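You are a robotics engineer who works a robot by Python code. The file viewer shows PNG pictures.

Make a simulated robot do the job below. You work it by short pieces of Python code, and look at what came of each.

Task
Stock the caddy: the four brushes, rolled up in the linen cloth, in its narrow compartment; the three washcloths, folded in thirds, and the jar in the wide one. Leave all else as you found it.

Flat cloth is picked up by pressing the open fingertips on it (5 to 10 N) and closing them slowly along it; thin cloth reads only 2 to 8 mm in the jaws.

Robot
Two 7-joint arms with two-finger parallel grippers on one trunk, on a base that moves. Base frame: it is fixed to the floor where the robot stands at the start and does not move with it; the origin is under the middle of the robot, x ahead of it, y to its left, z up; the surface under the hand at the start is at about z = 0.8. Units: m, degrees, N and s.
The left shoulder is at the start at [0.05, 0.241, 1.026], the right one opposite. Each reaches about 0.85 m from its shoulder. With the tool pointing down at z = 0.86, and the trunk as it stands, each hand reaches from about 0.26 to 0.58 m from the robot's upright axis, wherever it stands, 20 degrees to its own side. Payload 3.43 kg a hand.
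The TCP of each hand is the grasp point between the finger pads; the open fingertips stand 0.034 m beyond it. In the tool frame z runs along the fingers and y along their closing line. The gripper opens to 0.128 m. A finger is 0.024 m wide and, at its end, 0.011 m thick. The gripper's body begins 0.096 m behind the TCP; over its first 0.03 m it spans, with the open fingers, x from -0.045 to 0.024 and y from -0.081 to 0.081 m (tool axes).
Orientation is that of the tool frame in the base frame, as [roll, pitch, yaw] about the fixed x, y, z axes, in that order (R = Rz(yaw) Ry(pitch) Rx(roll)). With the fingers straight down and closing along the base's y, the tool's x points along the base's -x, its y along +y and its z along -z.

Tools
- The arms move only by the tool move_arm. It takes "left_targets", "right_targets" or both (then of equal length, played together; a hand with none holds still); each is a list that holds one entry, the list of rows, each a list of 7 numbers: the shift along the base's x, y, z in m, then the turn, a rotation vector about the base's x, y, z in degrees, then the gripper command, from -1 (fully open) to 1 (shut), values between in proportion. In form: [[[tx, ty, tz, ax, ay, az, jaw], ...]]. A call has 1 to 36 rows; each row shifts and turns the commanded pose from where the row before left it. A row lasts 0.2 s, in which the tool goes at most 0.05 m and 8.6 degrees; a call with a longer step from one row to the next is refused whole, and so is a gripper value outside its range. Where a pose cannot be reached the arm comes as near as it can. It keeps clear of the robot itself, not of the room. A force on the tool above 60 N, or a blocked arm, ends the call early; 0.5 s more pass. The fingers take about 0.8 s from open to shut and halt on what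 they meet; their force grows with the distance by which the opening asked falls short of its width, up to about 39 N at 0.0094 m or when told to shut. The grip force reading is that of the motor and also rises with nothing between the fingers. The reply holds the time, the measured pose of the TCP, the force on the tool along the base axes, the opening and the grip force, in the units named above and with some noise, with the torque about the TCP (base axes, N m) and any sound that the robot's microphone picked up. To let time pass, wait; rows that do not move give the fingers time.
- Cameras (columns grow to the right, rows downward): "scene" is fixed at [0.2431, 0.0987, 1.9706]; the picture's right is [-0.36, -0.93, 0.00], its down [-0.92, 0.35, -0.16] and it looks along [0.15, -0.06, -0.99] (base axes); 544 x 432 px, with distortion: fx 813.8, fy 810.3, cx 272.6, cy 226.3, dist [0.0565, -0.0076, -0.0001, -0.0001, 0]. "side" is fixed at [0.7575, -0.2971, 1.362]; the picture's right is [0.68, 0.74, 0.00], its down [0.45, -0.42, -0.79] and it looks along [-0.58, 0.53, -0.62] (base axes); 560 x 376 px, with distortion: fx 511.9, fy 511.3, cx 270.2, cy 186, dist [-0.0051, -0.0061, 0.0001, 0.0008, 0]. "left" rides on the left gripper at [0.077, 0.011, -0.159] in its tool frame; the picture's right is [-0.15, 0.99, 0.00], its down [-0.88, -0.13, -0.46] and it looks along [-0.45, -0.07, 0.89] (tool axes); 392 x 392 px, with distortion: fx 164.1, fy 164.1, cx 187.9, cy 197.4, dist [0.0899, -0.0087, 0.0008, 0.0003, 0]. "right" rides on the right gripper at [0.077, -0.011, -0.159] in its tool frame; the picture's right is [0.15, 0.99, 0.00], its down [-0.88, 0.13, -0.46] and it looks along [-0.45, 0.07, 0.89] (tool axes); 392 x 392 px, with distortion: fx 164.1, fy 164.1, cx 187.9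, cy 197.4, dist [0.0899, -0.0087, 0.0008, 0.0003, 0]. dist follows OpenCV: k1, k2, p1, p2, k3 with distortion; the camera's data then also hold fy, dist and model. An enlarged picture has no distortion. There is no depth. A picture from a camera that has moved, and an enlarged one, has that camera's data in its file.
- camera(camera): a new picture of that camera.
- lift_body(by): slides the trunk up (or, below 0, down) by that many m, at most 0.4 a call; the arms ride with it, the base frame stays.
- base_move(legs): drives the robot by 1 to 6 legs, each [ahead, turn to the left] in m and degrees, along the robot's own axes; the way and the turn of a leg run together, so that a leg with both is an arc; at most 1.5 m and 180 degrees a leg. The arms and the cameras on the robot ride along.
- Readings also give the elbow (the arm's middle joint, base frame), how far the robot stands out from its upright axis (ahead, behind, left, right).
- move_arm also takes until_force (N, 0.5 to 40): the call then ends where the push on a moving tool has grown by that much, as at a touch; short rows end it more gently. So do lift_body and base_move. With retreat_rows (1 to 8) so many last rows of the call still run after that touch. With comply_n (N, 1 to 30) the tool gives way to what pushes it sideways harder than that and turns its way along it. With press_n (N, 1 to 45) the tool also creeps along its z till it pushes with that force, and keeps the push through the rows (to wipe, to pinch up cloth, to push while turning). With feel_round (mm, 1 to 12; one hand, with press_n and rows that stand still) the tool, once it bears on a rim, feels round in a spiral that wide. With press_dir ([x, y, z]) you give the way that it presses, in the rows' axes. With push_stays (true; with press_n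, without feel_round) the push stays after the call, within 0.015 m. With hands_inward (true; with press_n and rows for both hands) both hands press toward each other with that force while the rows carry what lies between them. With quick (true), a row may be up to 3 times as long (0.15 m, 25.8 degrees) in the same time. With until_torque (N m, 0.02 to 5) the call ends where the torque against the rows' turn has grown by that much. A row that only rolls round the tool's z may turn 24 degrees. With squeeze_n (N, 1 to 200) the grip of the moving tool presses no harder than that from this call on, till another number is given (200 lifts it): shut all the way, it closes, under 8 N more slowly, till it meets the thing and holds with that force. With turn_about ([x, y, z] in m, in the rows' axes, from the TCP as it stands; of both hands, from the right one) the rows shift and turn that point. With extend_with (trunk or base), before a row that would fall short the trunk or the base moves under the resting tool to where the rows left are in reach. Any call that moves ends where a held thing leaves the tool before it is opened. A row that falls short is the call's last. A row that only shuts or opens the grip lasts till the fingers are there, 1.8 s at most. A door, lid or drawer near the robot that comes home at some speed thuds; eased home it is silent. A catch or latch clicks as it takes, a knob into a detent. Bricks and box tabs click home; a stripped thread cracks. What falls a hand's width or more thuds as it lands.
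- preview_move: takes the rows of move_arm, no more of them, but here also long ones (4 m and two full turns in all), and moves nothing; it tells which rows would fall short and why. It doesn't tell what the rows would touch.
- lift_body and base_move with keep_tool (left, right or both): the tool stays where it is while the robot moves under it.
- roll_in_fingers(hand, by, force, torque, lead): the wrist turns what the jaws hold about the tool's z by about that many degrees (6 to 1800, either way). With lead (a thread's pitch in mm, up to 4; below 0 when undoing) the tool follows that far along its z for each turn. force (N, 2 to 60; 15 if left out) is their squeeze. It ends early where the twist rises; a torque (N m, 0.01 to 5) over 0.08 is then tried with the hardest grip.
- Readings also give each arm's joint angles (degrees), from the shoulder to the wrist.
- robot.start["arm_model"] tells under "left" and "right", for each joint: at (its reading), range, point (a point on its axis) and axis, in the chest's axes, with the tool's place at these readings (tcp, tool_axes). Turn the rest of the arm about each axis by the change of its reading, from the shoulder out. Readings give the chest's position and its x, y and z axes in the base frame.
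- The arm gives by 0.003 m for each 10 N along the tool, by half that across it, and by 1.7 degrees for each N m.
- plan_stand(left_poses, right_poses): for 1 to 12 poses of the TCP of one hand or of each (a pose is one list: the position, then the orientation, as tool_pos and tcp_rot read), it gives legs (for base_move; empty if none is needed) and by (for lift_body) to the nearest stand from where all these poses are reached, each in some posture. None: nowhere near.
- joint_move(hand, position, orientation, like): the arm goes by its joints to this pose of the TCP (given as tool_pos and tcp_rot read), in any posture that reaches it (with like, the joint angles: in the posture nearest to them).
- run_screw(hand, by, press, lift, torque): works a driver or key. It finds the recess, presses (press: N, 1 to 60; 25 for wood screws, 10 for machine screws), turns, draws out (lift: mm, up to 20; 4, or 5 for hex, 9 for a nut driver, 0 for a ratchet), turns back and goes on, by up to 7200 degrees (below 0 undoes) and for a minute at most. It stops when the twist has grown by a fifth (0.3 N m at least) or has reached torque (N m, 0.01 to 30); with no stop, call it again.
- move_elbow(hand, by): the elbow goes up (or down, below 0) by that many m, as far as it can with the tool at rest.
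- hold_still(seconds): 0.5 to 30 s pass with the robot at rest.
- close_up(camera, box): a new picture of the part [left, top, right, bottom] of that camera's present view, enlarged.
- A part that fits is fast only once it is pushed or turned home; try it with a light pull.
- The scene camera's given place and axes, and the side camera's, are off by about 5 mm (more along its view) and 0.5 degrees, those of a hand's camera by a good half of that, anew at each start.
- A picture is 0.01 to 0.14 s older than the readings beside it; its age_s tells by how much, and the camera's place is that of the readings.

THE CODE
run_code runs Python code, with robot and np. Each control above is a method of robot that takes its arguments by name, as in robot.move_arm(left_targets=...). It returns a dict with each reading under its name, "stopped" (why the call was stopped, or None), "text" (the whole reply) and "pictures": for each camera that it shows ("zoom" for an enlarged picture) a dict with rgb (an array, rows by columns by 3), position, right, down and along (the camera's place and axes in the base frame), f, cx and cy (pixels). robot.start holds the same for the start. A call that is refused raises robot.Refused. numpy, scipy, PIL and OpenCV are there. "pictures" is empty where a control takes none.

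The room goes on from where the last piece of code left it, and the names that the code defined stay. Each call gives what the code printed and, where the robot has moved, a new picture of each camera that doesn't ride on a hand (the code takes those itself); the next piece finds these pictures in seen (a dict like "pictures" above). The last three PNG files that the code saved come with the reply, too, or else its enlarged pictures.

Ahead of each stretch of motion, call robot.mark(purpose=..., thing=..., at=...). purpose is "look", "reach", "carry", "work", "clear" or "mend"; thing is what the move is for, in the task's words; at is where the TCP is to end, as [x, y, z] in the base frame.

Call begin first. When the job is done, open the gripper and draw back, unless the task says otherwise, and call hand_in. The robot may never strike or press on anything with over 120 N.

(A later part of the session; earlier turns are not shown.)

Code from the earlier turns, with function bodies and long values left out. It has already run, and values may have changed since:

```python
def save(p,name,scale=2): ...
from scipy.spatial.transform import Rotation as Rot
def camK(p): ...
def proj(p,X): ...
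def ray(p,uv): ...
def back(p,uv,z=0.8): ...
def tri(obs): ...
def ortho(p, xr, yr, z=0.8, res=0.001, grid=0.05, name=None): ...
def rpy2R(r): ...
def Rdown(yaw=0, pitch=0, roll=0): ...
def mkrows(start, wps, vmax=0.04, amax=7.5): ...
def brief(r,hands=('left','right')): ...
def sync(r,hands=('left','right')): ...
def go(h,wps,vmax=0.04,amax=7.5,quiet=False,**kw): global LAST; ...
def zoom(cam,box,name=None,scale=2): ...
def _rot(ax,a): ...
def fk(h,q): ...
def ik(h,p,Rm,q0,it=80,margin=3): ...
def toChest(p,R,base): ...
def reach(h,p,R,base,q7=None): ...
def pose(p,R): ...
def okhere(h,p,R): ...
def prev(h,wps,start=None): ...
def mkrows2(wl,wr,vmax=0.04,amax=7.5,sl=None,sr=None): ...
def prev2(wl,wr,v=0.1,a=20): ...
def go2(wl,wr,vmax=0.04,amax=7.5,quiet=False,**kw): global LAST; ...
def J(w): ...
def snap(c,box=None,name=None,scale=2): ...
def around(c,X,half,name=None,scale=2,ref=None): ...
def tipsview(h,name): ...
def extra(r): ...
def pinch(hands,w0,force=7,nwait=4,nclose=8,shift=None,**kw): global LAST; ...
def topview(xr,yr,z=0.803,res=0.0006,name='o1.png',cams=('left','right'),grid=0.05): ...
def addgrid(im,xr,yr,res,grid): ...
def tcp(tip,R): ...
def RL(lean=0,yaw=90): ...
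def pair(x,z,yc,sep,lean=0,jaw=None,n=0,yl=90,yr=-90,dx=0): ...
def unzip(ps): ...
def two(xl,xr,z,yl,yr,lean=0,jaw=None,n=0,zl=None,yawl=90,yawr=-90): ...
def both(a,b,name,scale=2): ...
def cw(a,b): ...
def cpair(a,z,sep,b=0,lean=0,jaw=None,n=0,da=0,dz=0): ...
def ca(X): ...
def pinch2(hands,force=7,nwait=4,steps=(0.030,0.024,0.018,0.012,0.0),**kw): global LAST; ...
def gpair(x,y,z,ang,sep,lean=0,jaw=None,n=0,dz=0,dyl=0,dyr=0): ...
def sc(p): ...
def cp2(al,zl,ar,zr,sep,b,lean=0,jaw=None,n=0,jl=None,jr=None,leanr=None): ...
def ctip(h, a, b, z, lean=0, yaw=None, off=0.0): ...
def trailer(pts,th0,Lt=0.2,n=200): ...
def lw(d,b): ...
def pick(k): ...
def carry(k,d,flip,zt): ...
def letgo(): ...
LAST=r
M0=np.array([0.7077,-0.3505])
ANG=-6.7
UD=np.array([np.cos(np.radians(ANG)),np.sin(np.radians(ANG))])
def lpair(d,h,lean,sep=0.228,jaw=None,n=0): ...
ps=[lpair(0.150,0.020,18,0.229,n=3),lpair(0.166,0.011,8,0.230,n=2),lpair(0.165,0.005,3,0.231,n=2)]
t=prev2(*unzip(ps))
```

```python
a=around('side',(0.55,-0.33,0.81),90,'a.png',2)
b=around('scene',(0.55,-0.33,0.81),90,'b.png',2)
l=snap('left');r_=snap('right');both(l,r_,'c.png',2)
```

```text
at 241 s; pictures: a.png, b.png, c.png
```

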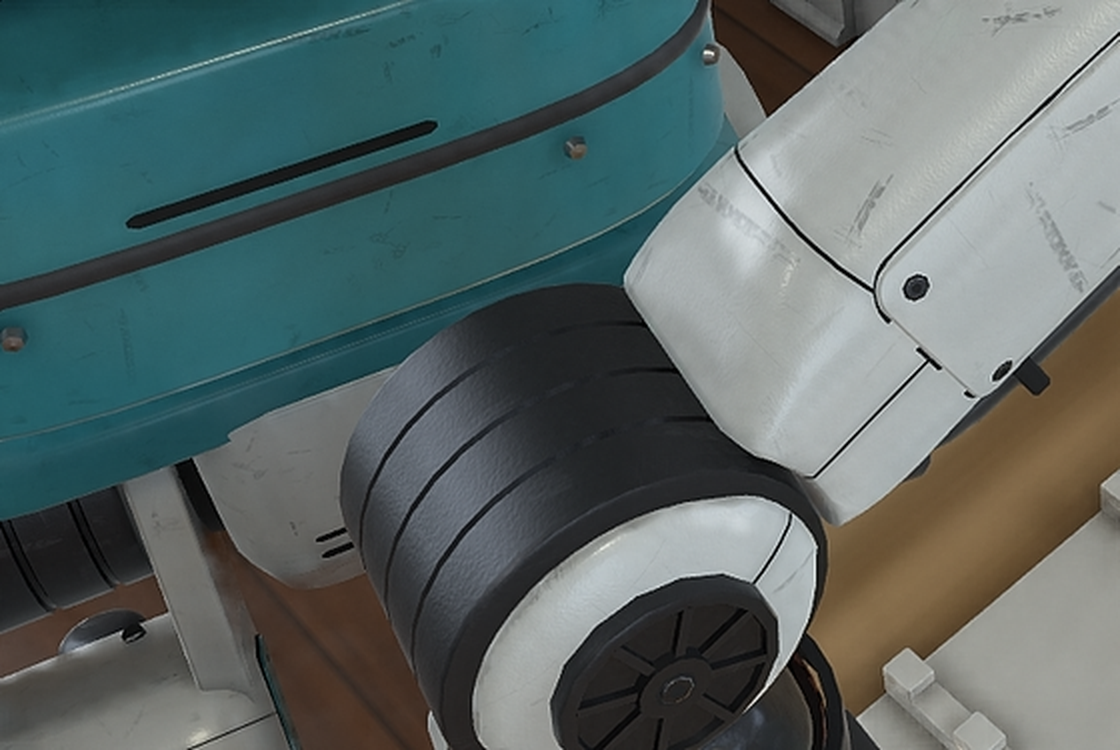

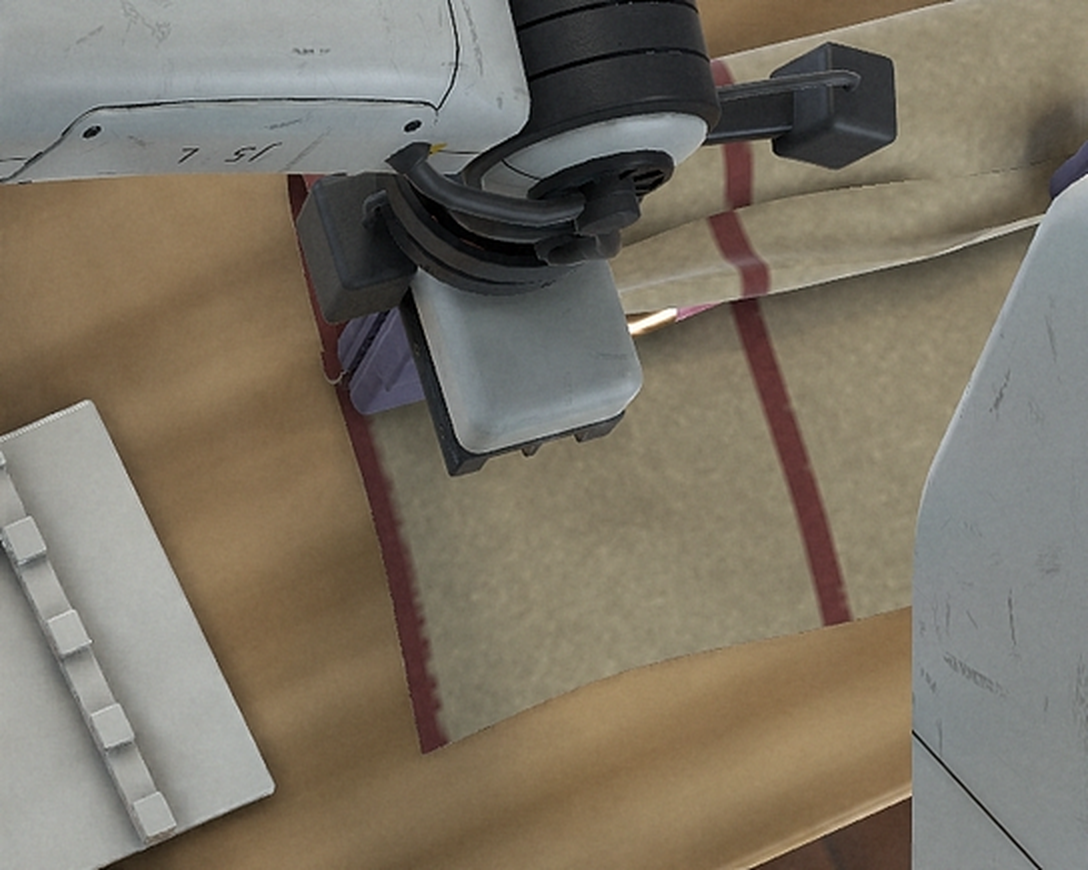

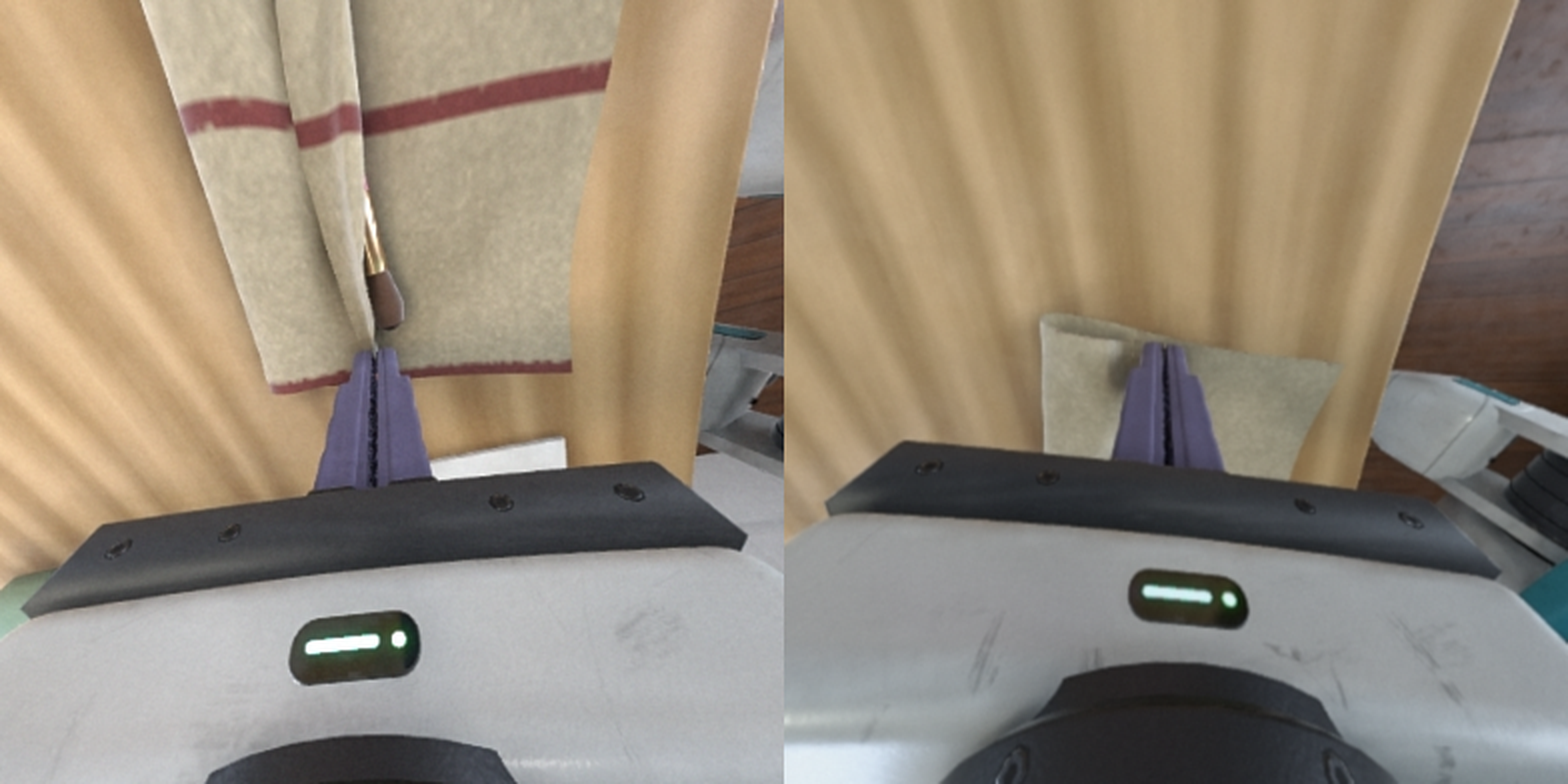

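```python
brief(LAST)
a=zoom('left',[110,40,270,200]);b=zoom('right',[110,100,270,260]);both(a,b,'a.png',2)
topview((0.40,0.68),(-0.50,-0.16),z=0.808,res=0.0004,name='b.png',cams=('left','scene'),grid=0.02)
```

```text
t=241.4 stopped=None
 left pos [0.5557, -0.2164, 0.8426] rot [-176.8, 0.0, -94.6] F [-0.3, -0.2, 5.9] open 0.0020 grip 39.2 q [107, 12, -118, 103, -81, 63, 4]
 right pos [0.5286, -0.445, 0.8388] rot [-176.7, -0.1, -96.5] F [-1.8, 1.8, -1.0] open 0.0018 grip 39.0 q [102, 46, -115, 111, -91, 70, 147]
at 241 s; pictures: a.png, b.png
```

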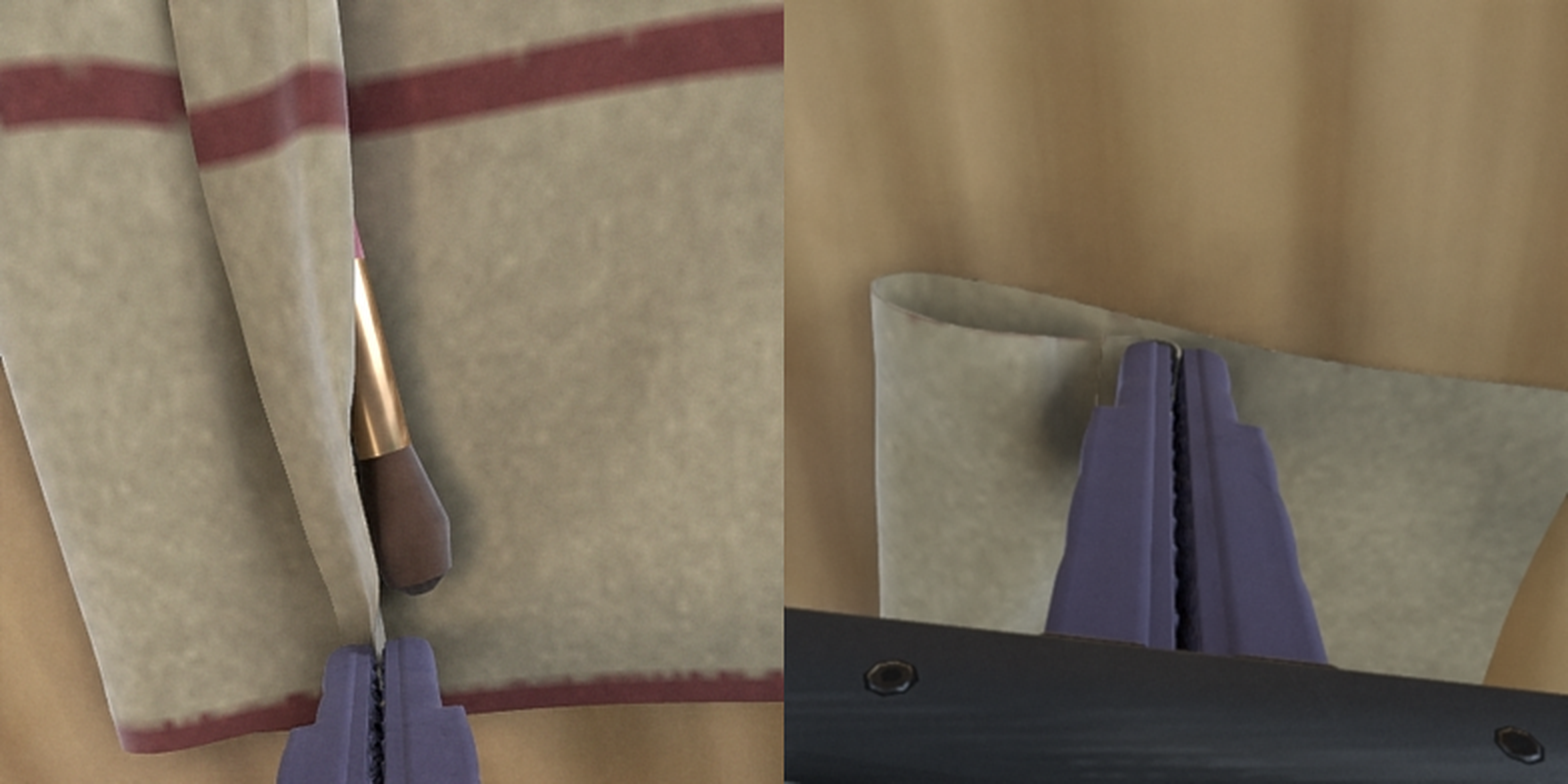

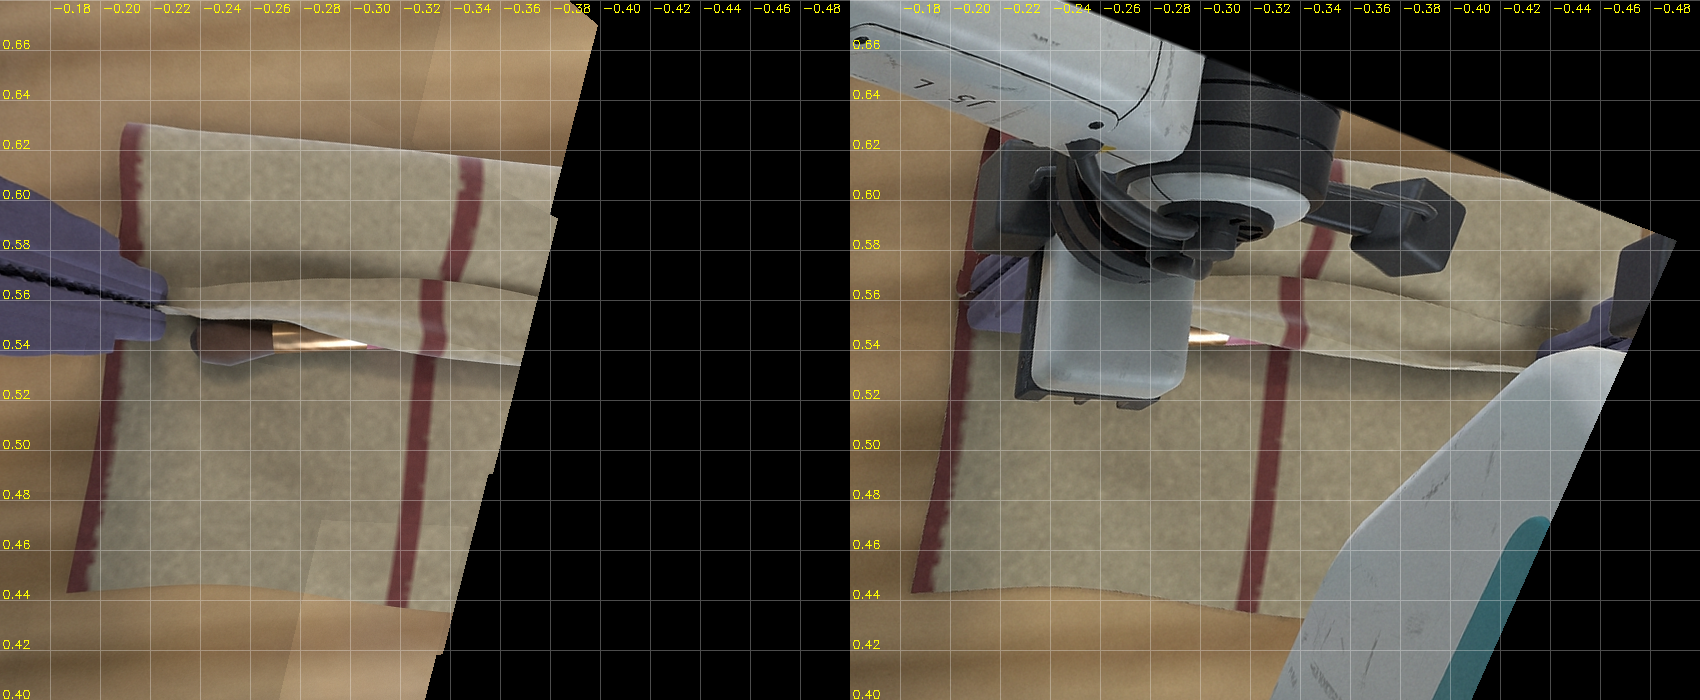

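```python
ps=[lpair(0.168,0.020,3,0.231,1),lpair(0.190,0.024,3,0.231,1),lpair(0.201,0.014,3,0.231,1),lpair(0.202,0.0045,3,0.231,1)]
wl,wr=unzip(ps)
t=prev2(wl,wr);print(t[:300])
if 'every row' in t:
    robot.mark(purpose='work',thing='linen cloth',at=[round(float(v),3) for v in wl[-1][0]])
    r=go2(wl,wr,vmax=0.009)
    a=zoom('left',[110,40,270,200]);b=zoom('right',[110,100,270,260]);both(a,b,'a.png',2)
    topview((0.40,0.68),(-0.50,-0.16),z=0.808,res=0.0004,name='b.png',cams=('left','scene'),grid=0.02)
```

```text
every row is in reach
t=243.5 stopped=None
 left pos [0.5189, -0.2123, 0.8413] rot [-176.8, 0.0, -94.7] F [-1.5, 0.1, 6.7] open 0.0020 grip 39.0 q [109, 11, -119, 110, -83, 61, 12]
 right pos [0.492, -0.4408, 0.8388] rot [-176.6, -0.1, -96.6] F [-1.2, 1.9, 0.4] open 0.0018 grip 39.3 q [103, 50, -116, 119, -94, 71, 152]
['stops so far: 1']
at 244 s; pictures: scene, side, a.png, b.png
```

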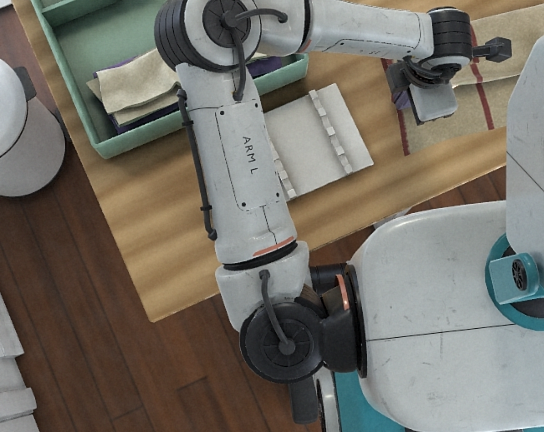

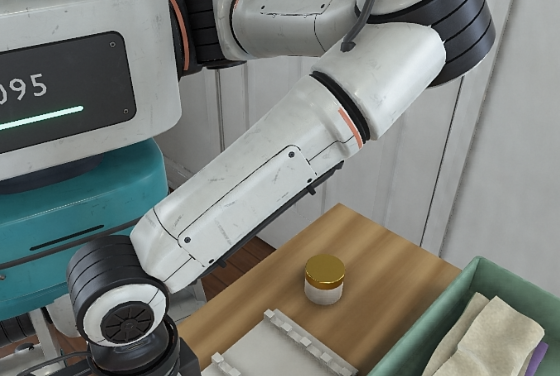

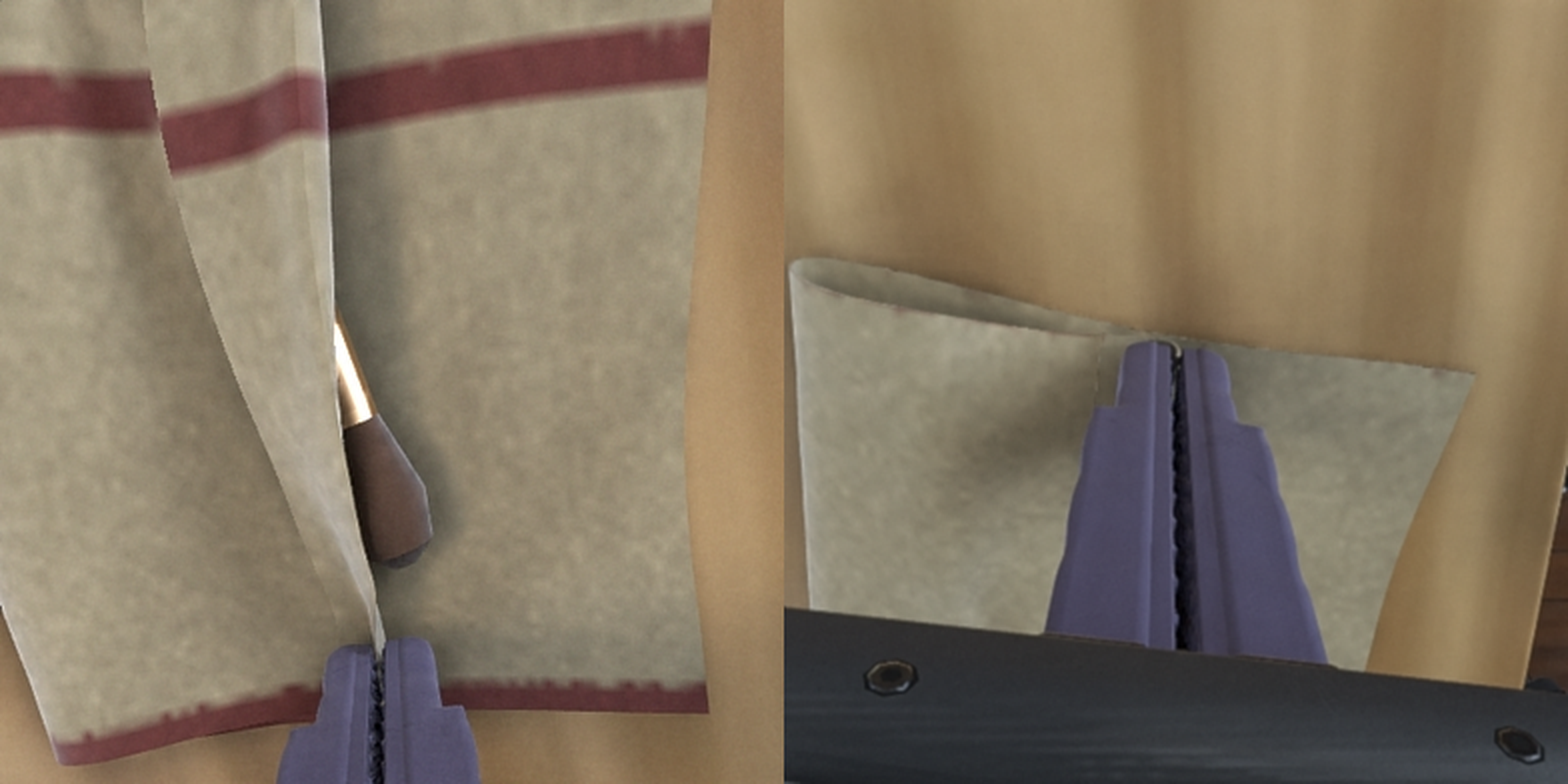

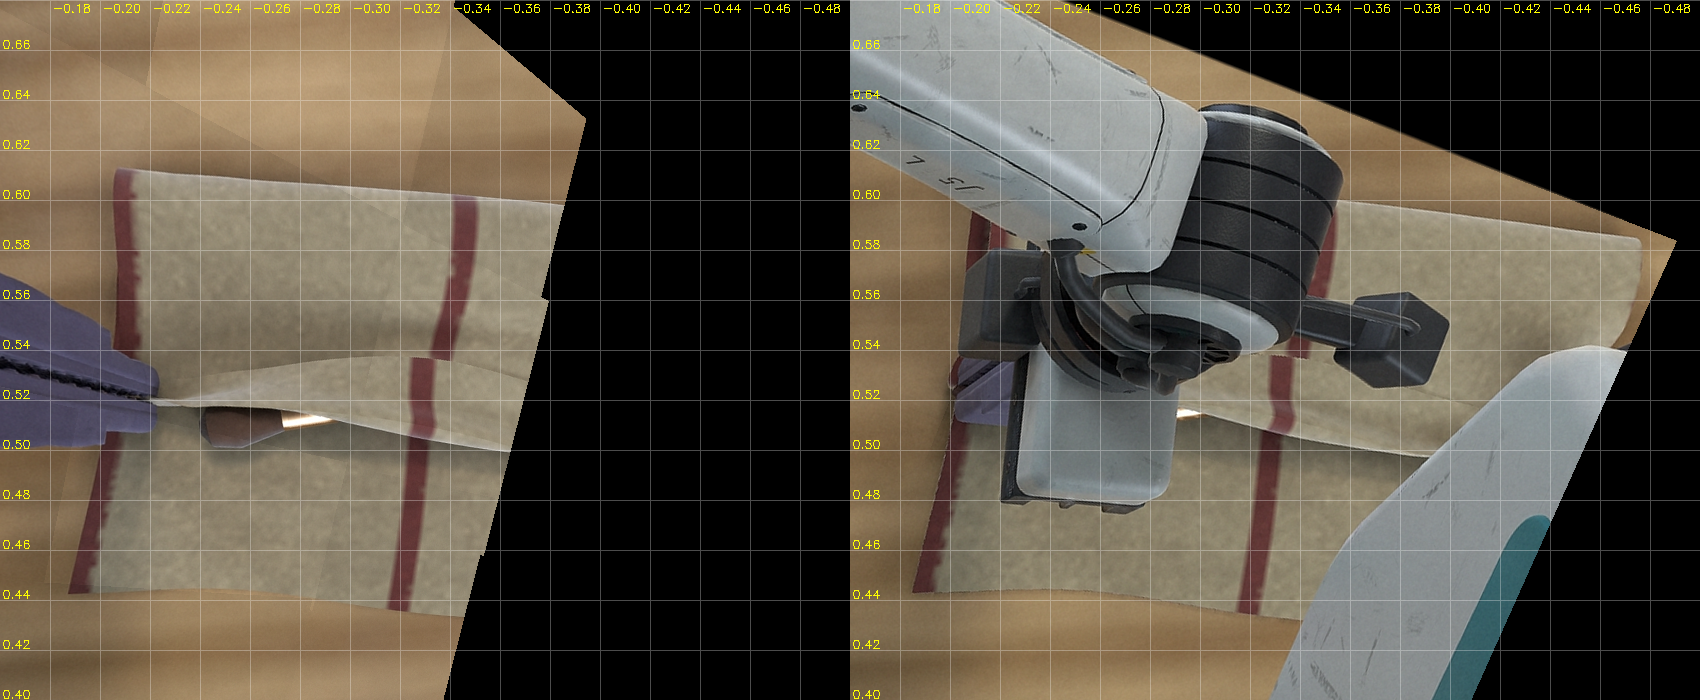

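```python
def lp2(d,hl,hr,lean=3,sep=0.231,jaw=1,n=0,dl=0):
    L=lpair(d+dl,hl,lean,sep,jaw,n)[0];R_=lpair(d,hr,lean,sep,jaw,n)[1]
    return L,R_
ps=[lp2(0.198,0.030,0.028),lp2(0.203,0.044,0.042),lp2(0.226,0.044,0.042),lp2(0.234,0.030,0.028),lp2(0.234,0.009,0.0055)]
wl,wr=unzip(ps)
t=prev2(wl,wr);print(t[:300])
def look_lin():
    a=zoom('left',[90,30,270,210]);b=zoom('right',[90,80,270,260]);both(a,b,'a.png',2)
    topview((0.40,0.68),(-0.50,-0.16),z=0.808,res=0.0004,name='b.png',cams=('left','scene'),grid=0.02)
if 'every row' in t:
    robot.mark(purpose='work',thing='linen cloth',at=[round(float(v),3) for v in wl[-1][0]])
    r=go2(wl,wr,vmax=0.010)
    look_lin()
```

```text
every row is in reach
t=246.6 stopped=None
 left pos [0.4865, -0.2079, 0.8435] rot [-176.9, 0.0, -94.6] F [-0.4, -1.1, 0.3] open 0.0020 grip 39.1 q [111, 10, -119, 115, -84, 60, 19]
 right pos [0.4599, -0.4373, 0.8393] rot [-177.0, -0.1, -96.6] F [0.6, 0.7, -1.2] open 0.0018 grip 39.2 q [104, 53, -117, 126, -96, 71, 155]
['stops so far: 1']
at 247 s; pictures: scene, side, a.png, b.png
```

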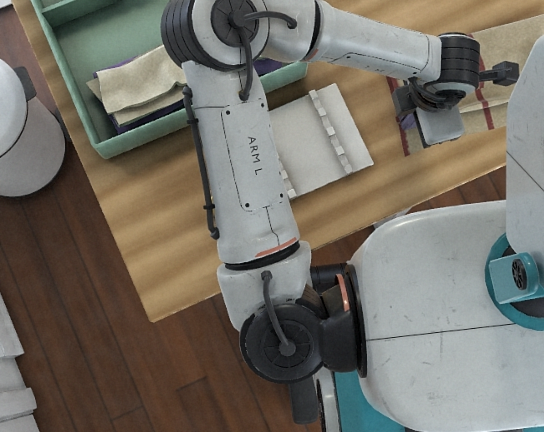

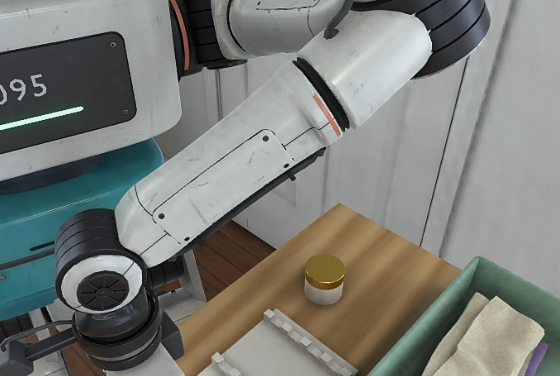

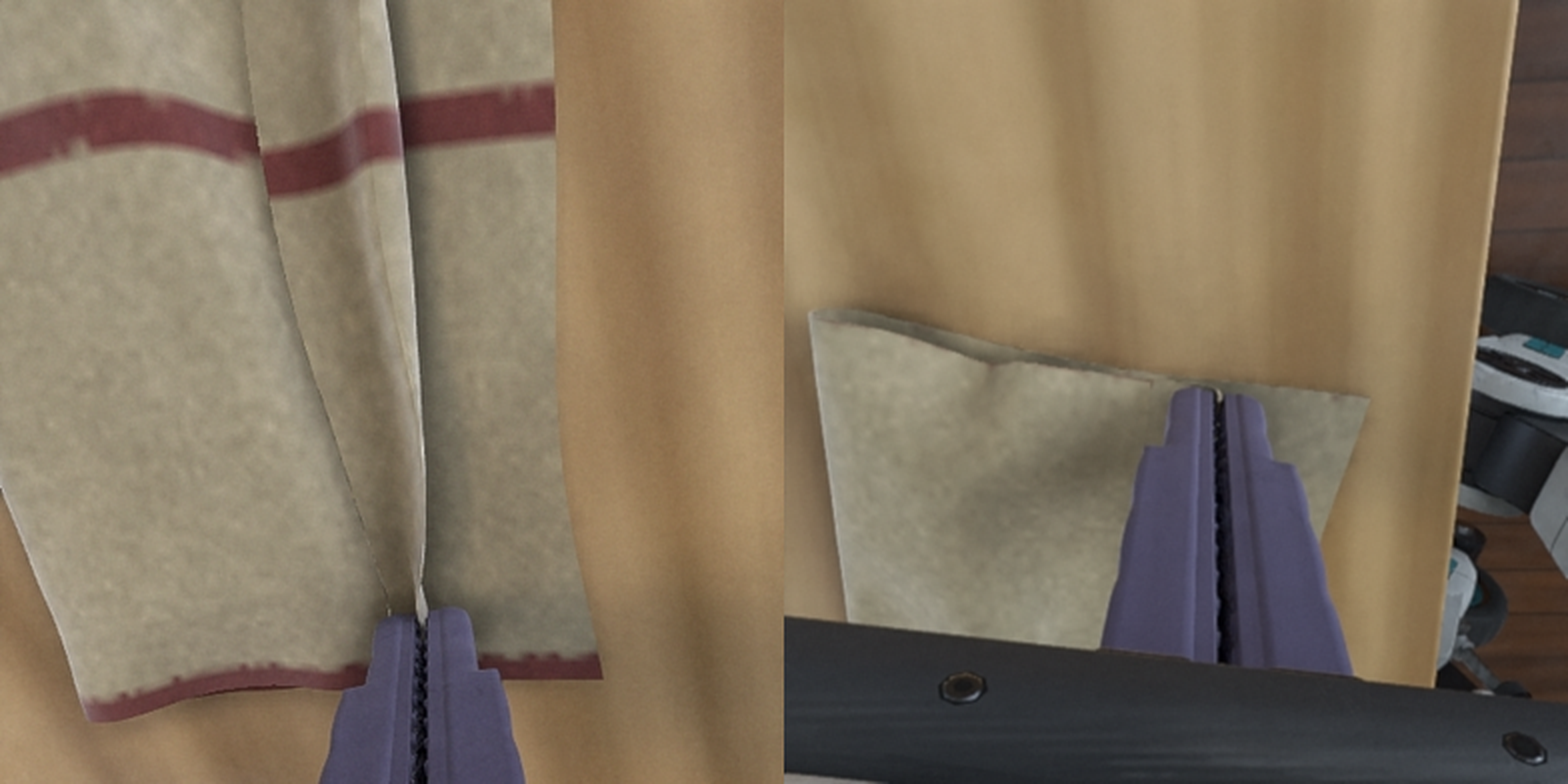

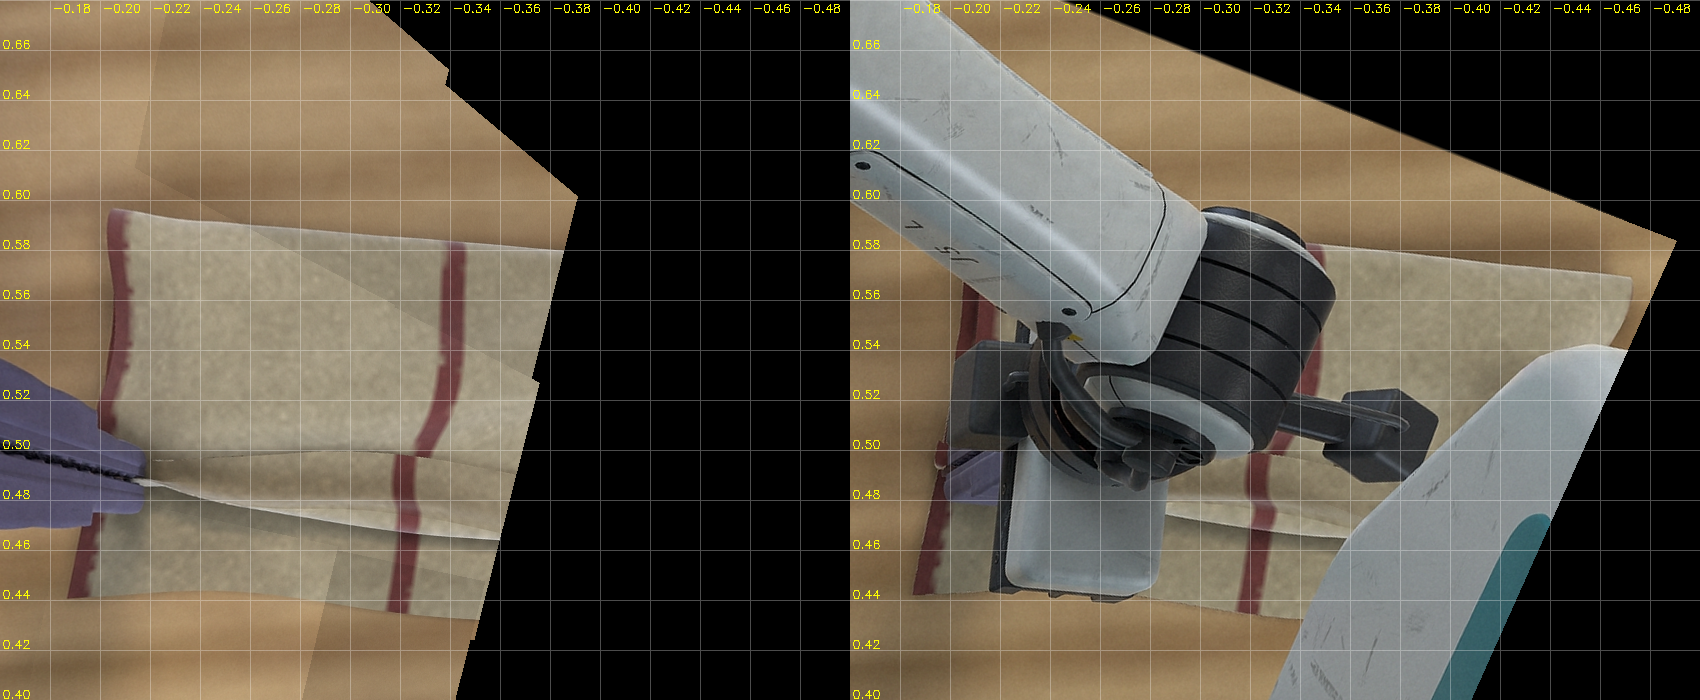

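```python
ps=[lp2(0.228,0.008,0.0045,sep=0.232),lp2(0.180,0.008,0.0045,sep=0.232)]
wl,wr=unzip(ps)
robot.mark(purpose='work',thing='linen cloth',at=[round(float(v),3) for v in wl[-1][0]])
r=go2(wl,wr,vmax=0.007)
look_lin()
```

```text
t=248.7 stopped=None
 left pos [0.5399, -0.214, 0.8419] rot [-176.9, 0.0, -94.6] F [-0.4, -2.4, 0.5] open 0.0020 grip 39.3 q [108, 12, -119, 106, -81, 62, 7]
 right pos [0.5133, -0.4438, 0.8381] rot [-177.0, 0.0, -96.6] F [-1.0, 1.1, 0.3] open 0.0018 grip 38.8 q [102, 47, -116, 114, -92, 70, 148]
['stops so far: 1']
at 249 s; pictures: scene, side, a.png, b.png
```

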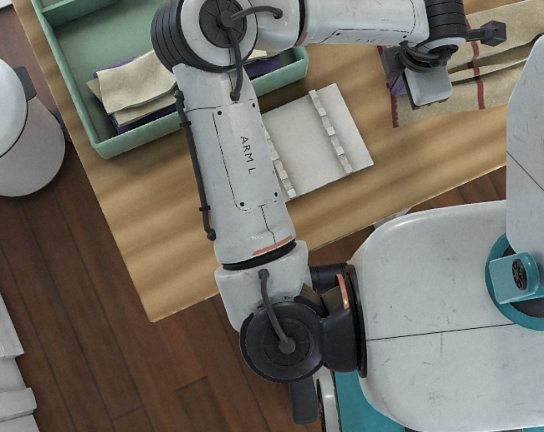

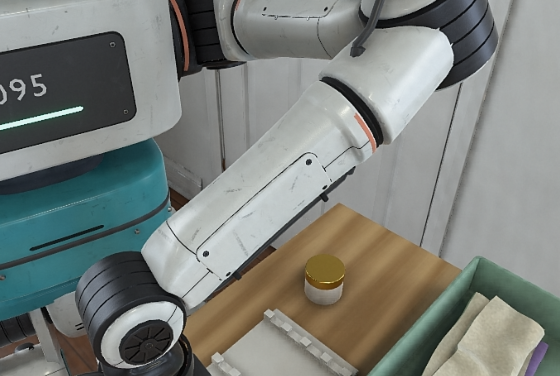

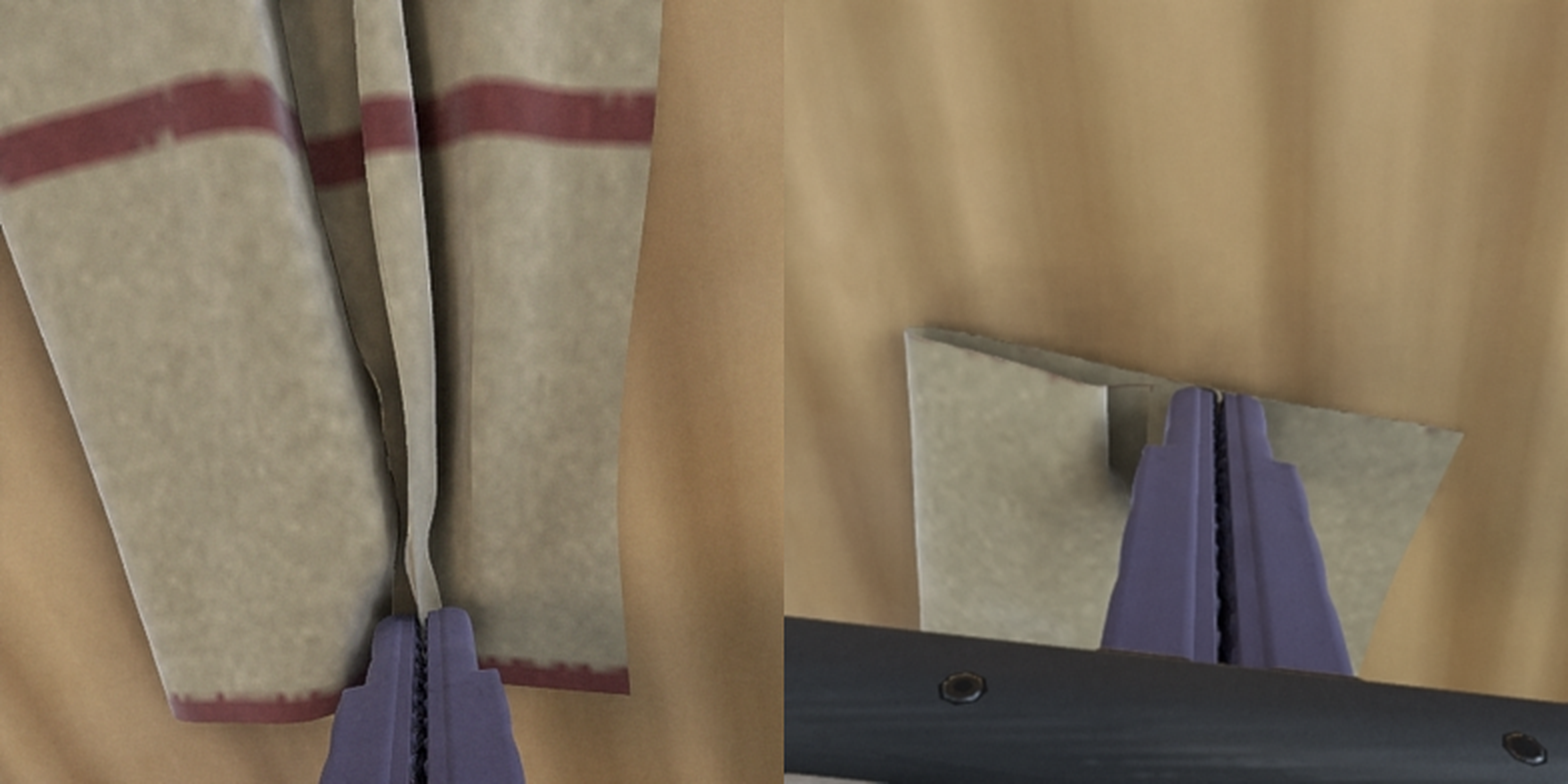

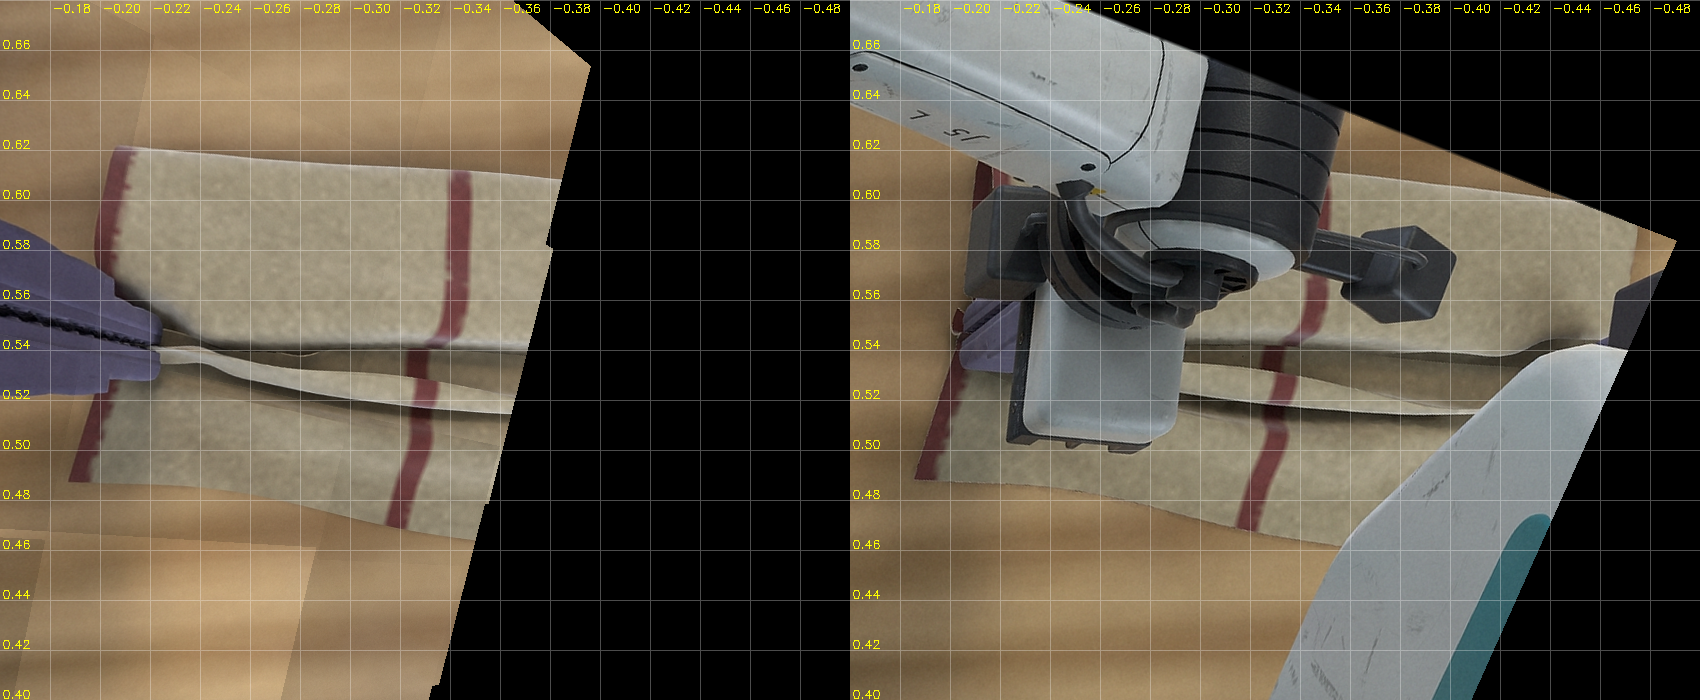

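```python
S=0.231
ps=[lp2(0.181,0.030,0.028,3,S),lp2(0.172,0.062,0.060,4,S),lp2(0.145,0.100,0.100,6,S),lp2(0.10,0.117,0.117,8,S),lp2(0.05,0.102,0.102,11,S),lp2(0.012,0.062,0.062,13,S),lp2(-0.012,0.022,0.022,14,S),lp2(-0.016,0.010,0.008,14,S)]
wl,wr=unzip(ps)
t=prev2(wl,wr);print(t[:600])
if 'every row' in t:
    robot.mark(purpose='mend',thing='linen cloth',at=[round(float(v),3) for v in wl[-1][0]])
    r=go2(wl,wr,vmax=0.02)
    a=snap('left');b=snap('right');both(a,b,'a.png',2)
    topview((0.42,0.80),(-0.52,-0.16),z=0.806,res=0.0005,name='b.png',cams=('left','scene'),grid=0.02)
```

```text
every row is in reach
t=253.2 stopped=None
 left pos [0.7292, -0.2362, 0.8423] rot [-166.1, -0.7, -94.6] F [-0.9, -2.4, -0.9] open 0.0020 grip 38.5 q [101, 8, -120, 72, -83, 62, -18]
 right pos [0.7021, -0.4657, 0.8402] rot [-165.9, -0.2, -96.5] F [-1.4, 2.1, 0.8] open 0.0018 grip 38.6 q [95, 29, -110, 75, -90, 64, 130]
['stops so far: 1']
at 253 s; pictures: scene, side, a.png, b.png
```

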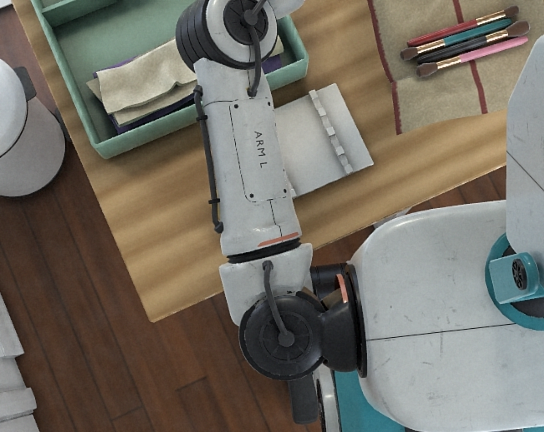

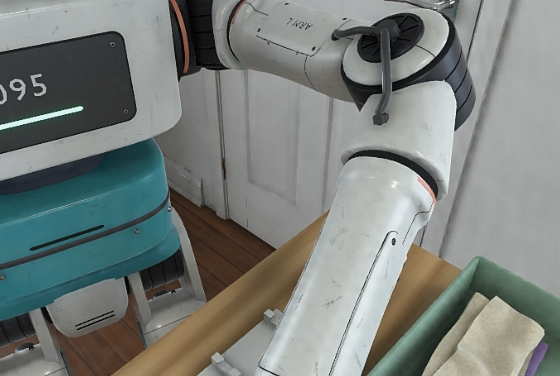

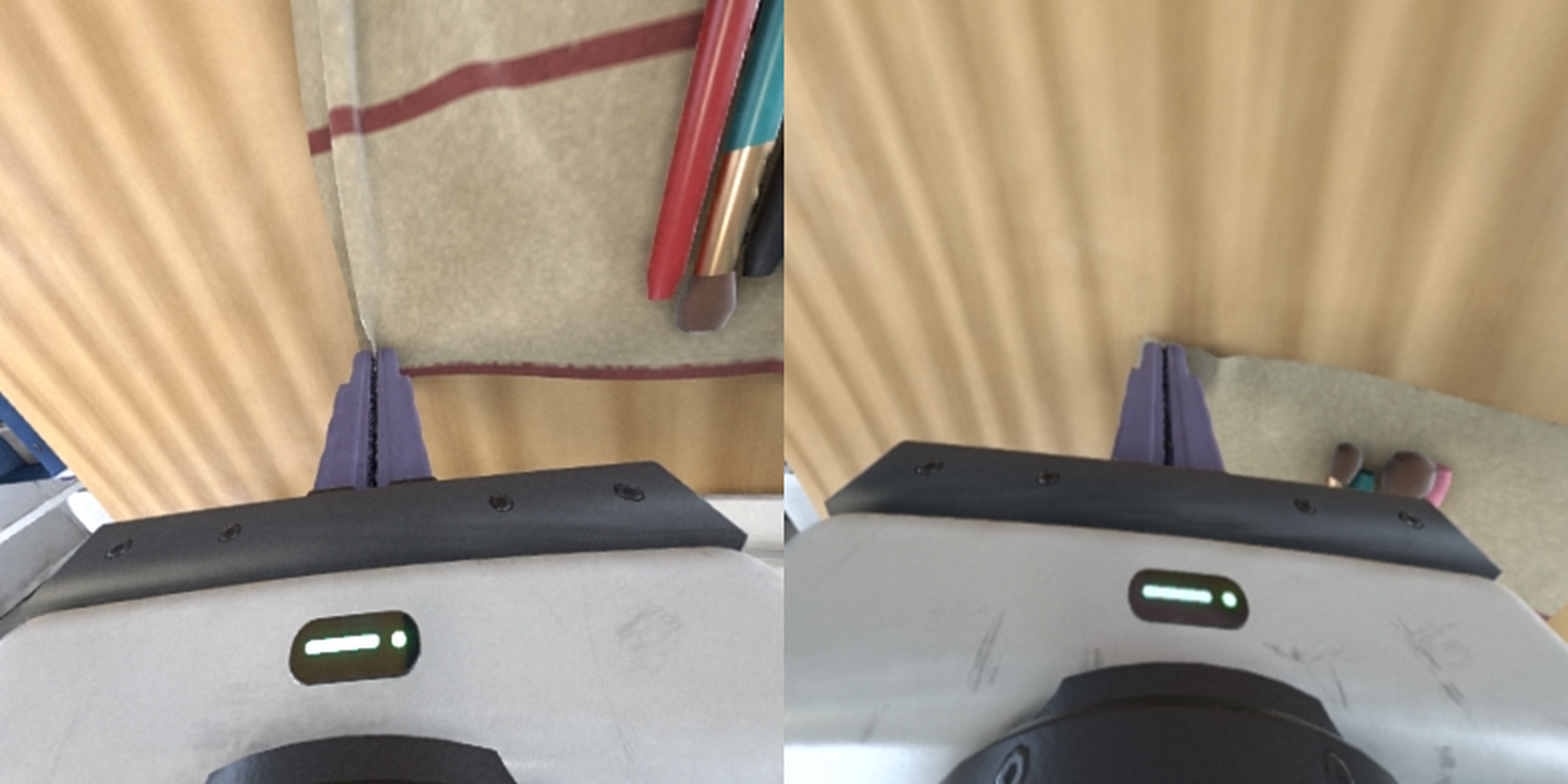

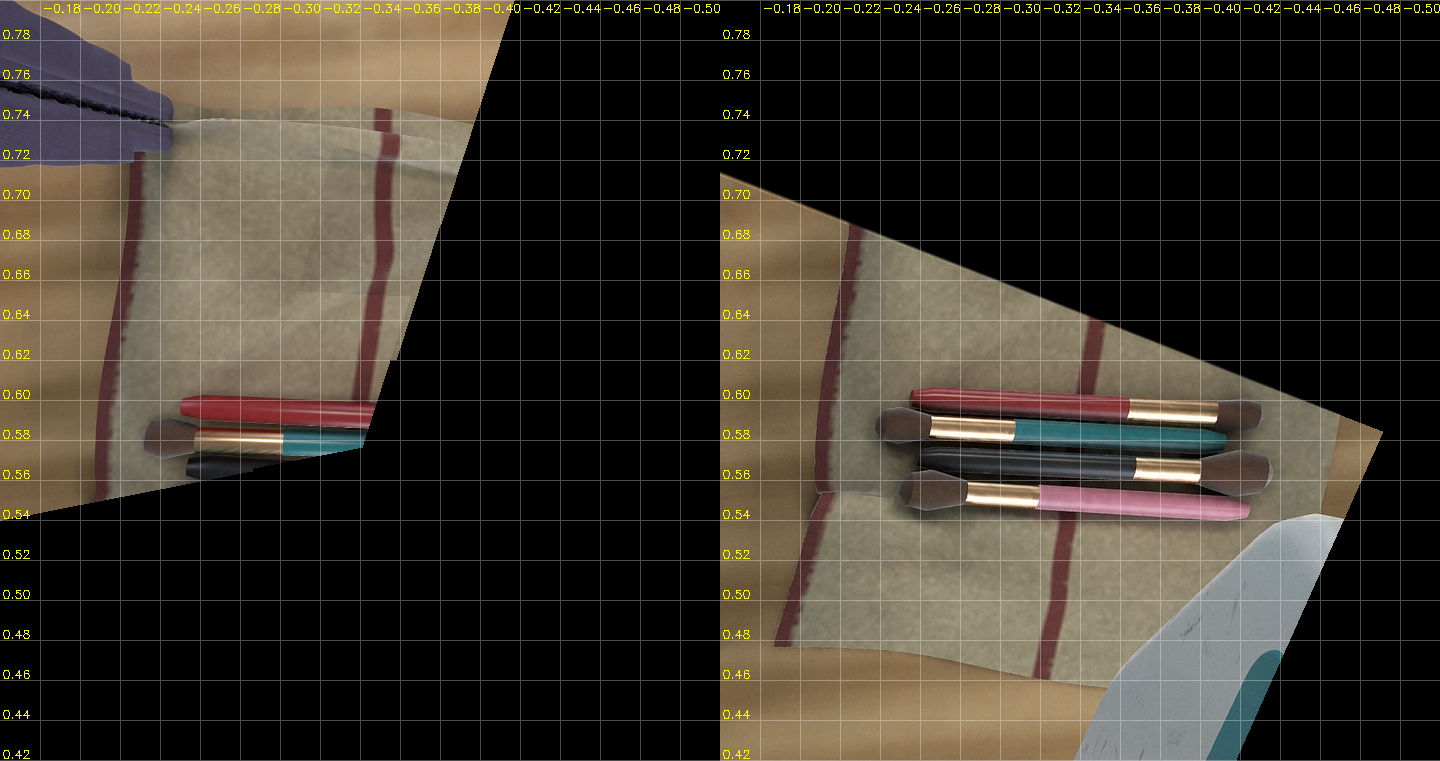

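```python
def hp(h,x,y,z,lean,ang,jaw=None,n=0):
    # fingertip point (x,y,z), closing line at heading ang, lean>0: tips point away
    R=Rot.from_euler('z',ang,degrees=True)*RL(lean,90 if h=='left' else -270)
    return (tcp((x,y,z),R),R,jaw,n)
robot.mark(purpose='clear',thing='linen cloth',at=[0.72,-0.235,0.89])
o=J(0.031)
ps=[lp2(-0.016,0.008,0.006,14,S,jaw=J(0.016),n=2),lp2(-0.016,0.008,0.006,14,S,jaw=o,n=3),lp2(-0.010,0.035,0.035,13,S,jaw=o),lp2(0.02,0.06,0.06,11,S,jaw=o)]
wl,wr=unzip(ps)
r=go2(wl,wr,vmax=0.02,quiet=True)
wl=[hp('left',0.56,-0.212,0.862,6,-4,o),hp('left',0.492,-0.203,0.835,3,-4,o)]
wr=[hp('right',0.535,-0.442,0.862,6,-6,o),hp('right',0.468,-0.434,0.835,3,-6,o)]
t=prev2(wl,wr);print(t[:300])
robot.mark(purpose='reach',thing='linen cloth',at=[0.49,-0.203,0.84])
r=go2(wl,wr,vmax=0.04)
a=snap('left');b=snap('right');both(a,b,'a.png',2)
topview((0.40,0.64),(-0.50,-0.16),z=0.802,res=0.0004,name='b.png',cams=('left','right'),grid=0.02)
```

```text
['stops so far: 1']
every row is in reach
t=257.8 stopped=None
 left pos [0.4912, -0.2034, 0.8691] rot [-177.0, 0.2, -94.1] F [0.5, -2.0, -0.3] open 0.0309 grip 0.1 q [114, 12, -116, 116, -80, 63, 16]
 right pos [0.4659, -0.4336, 0.8689] rot [-176.9, -0.4, -96.0] F [0.8, 2.4, -0.2] open 0.0306 grip 0.0 q [107, 52, -115, 126, -91, 74, 154]
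['stops so far: 1']
at 258 s; pictures: scene, side, a.png, b.png
```

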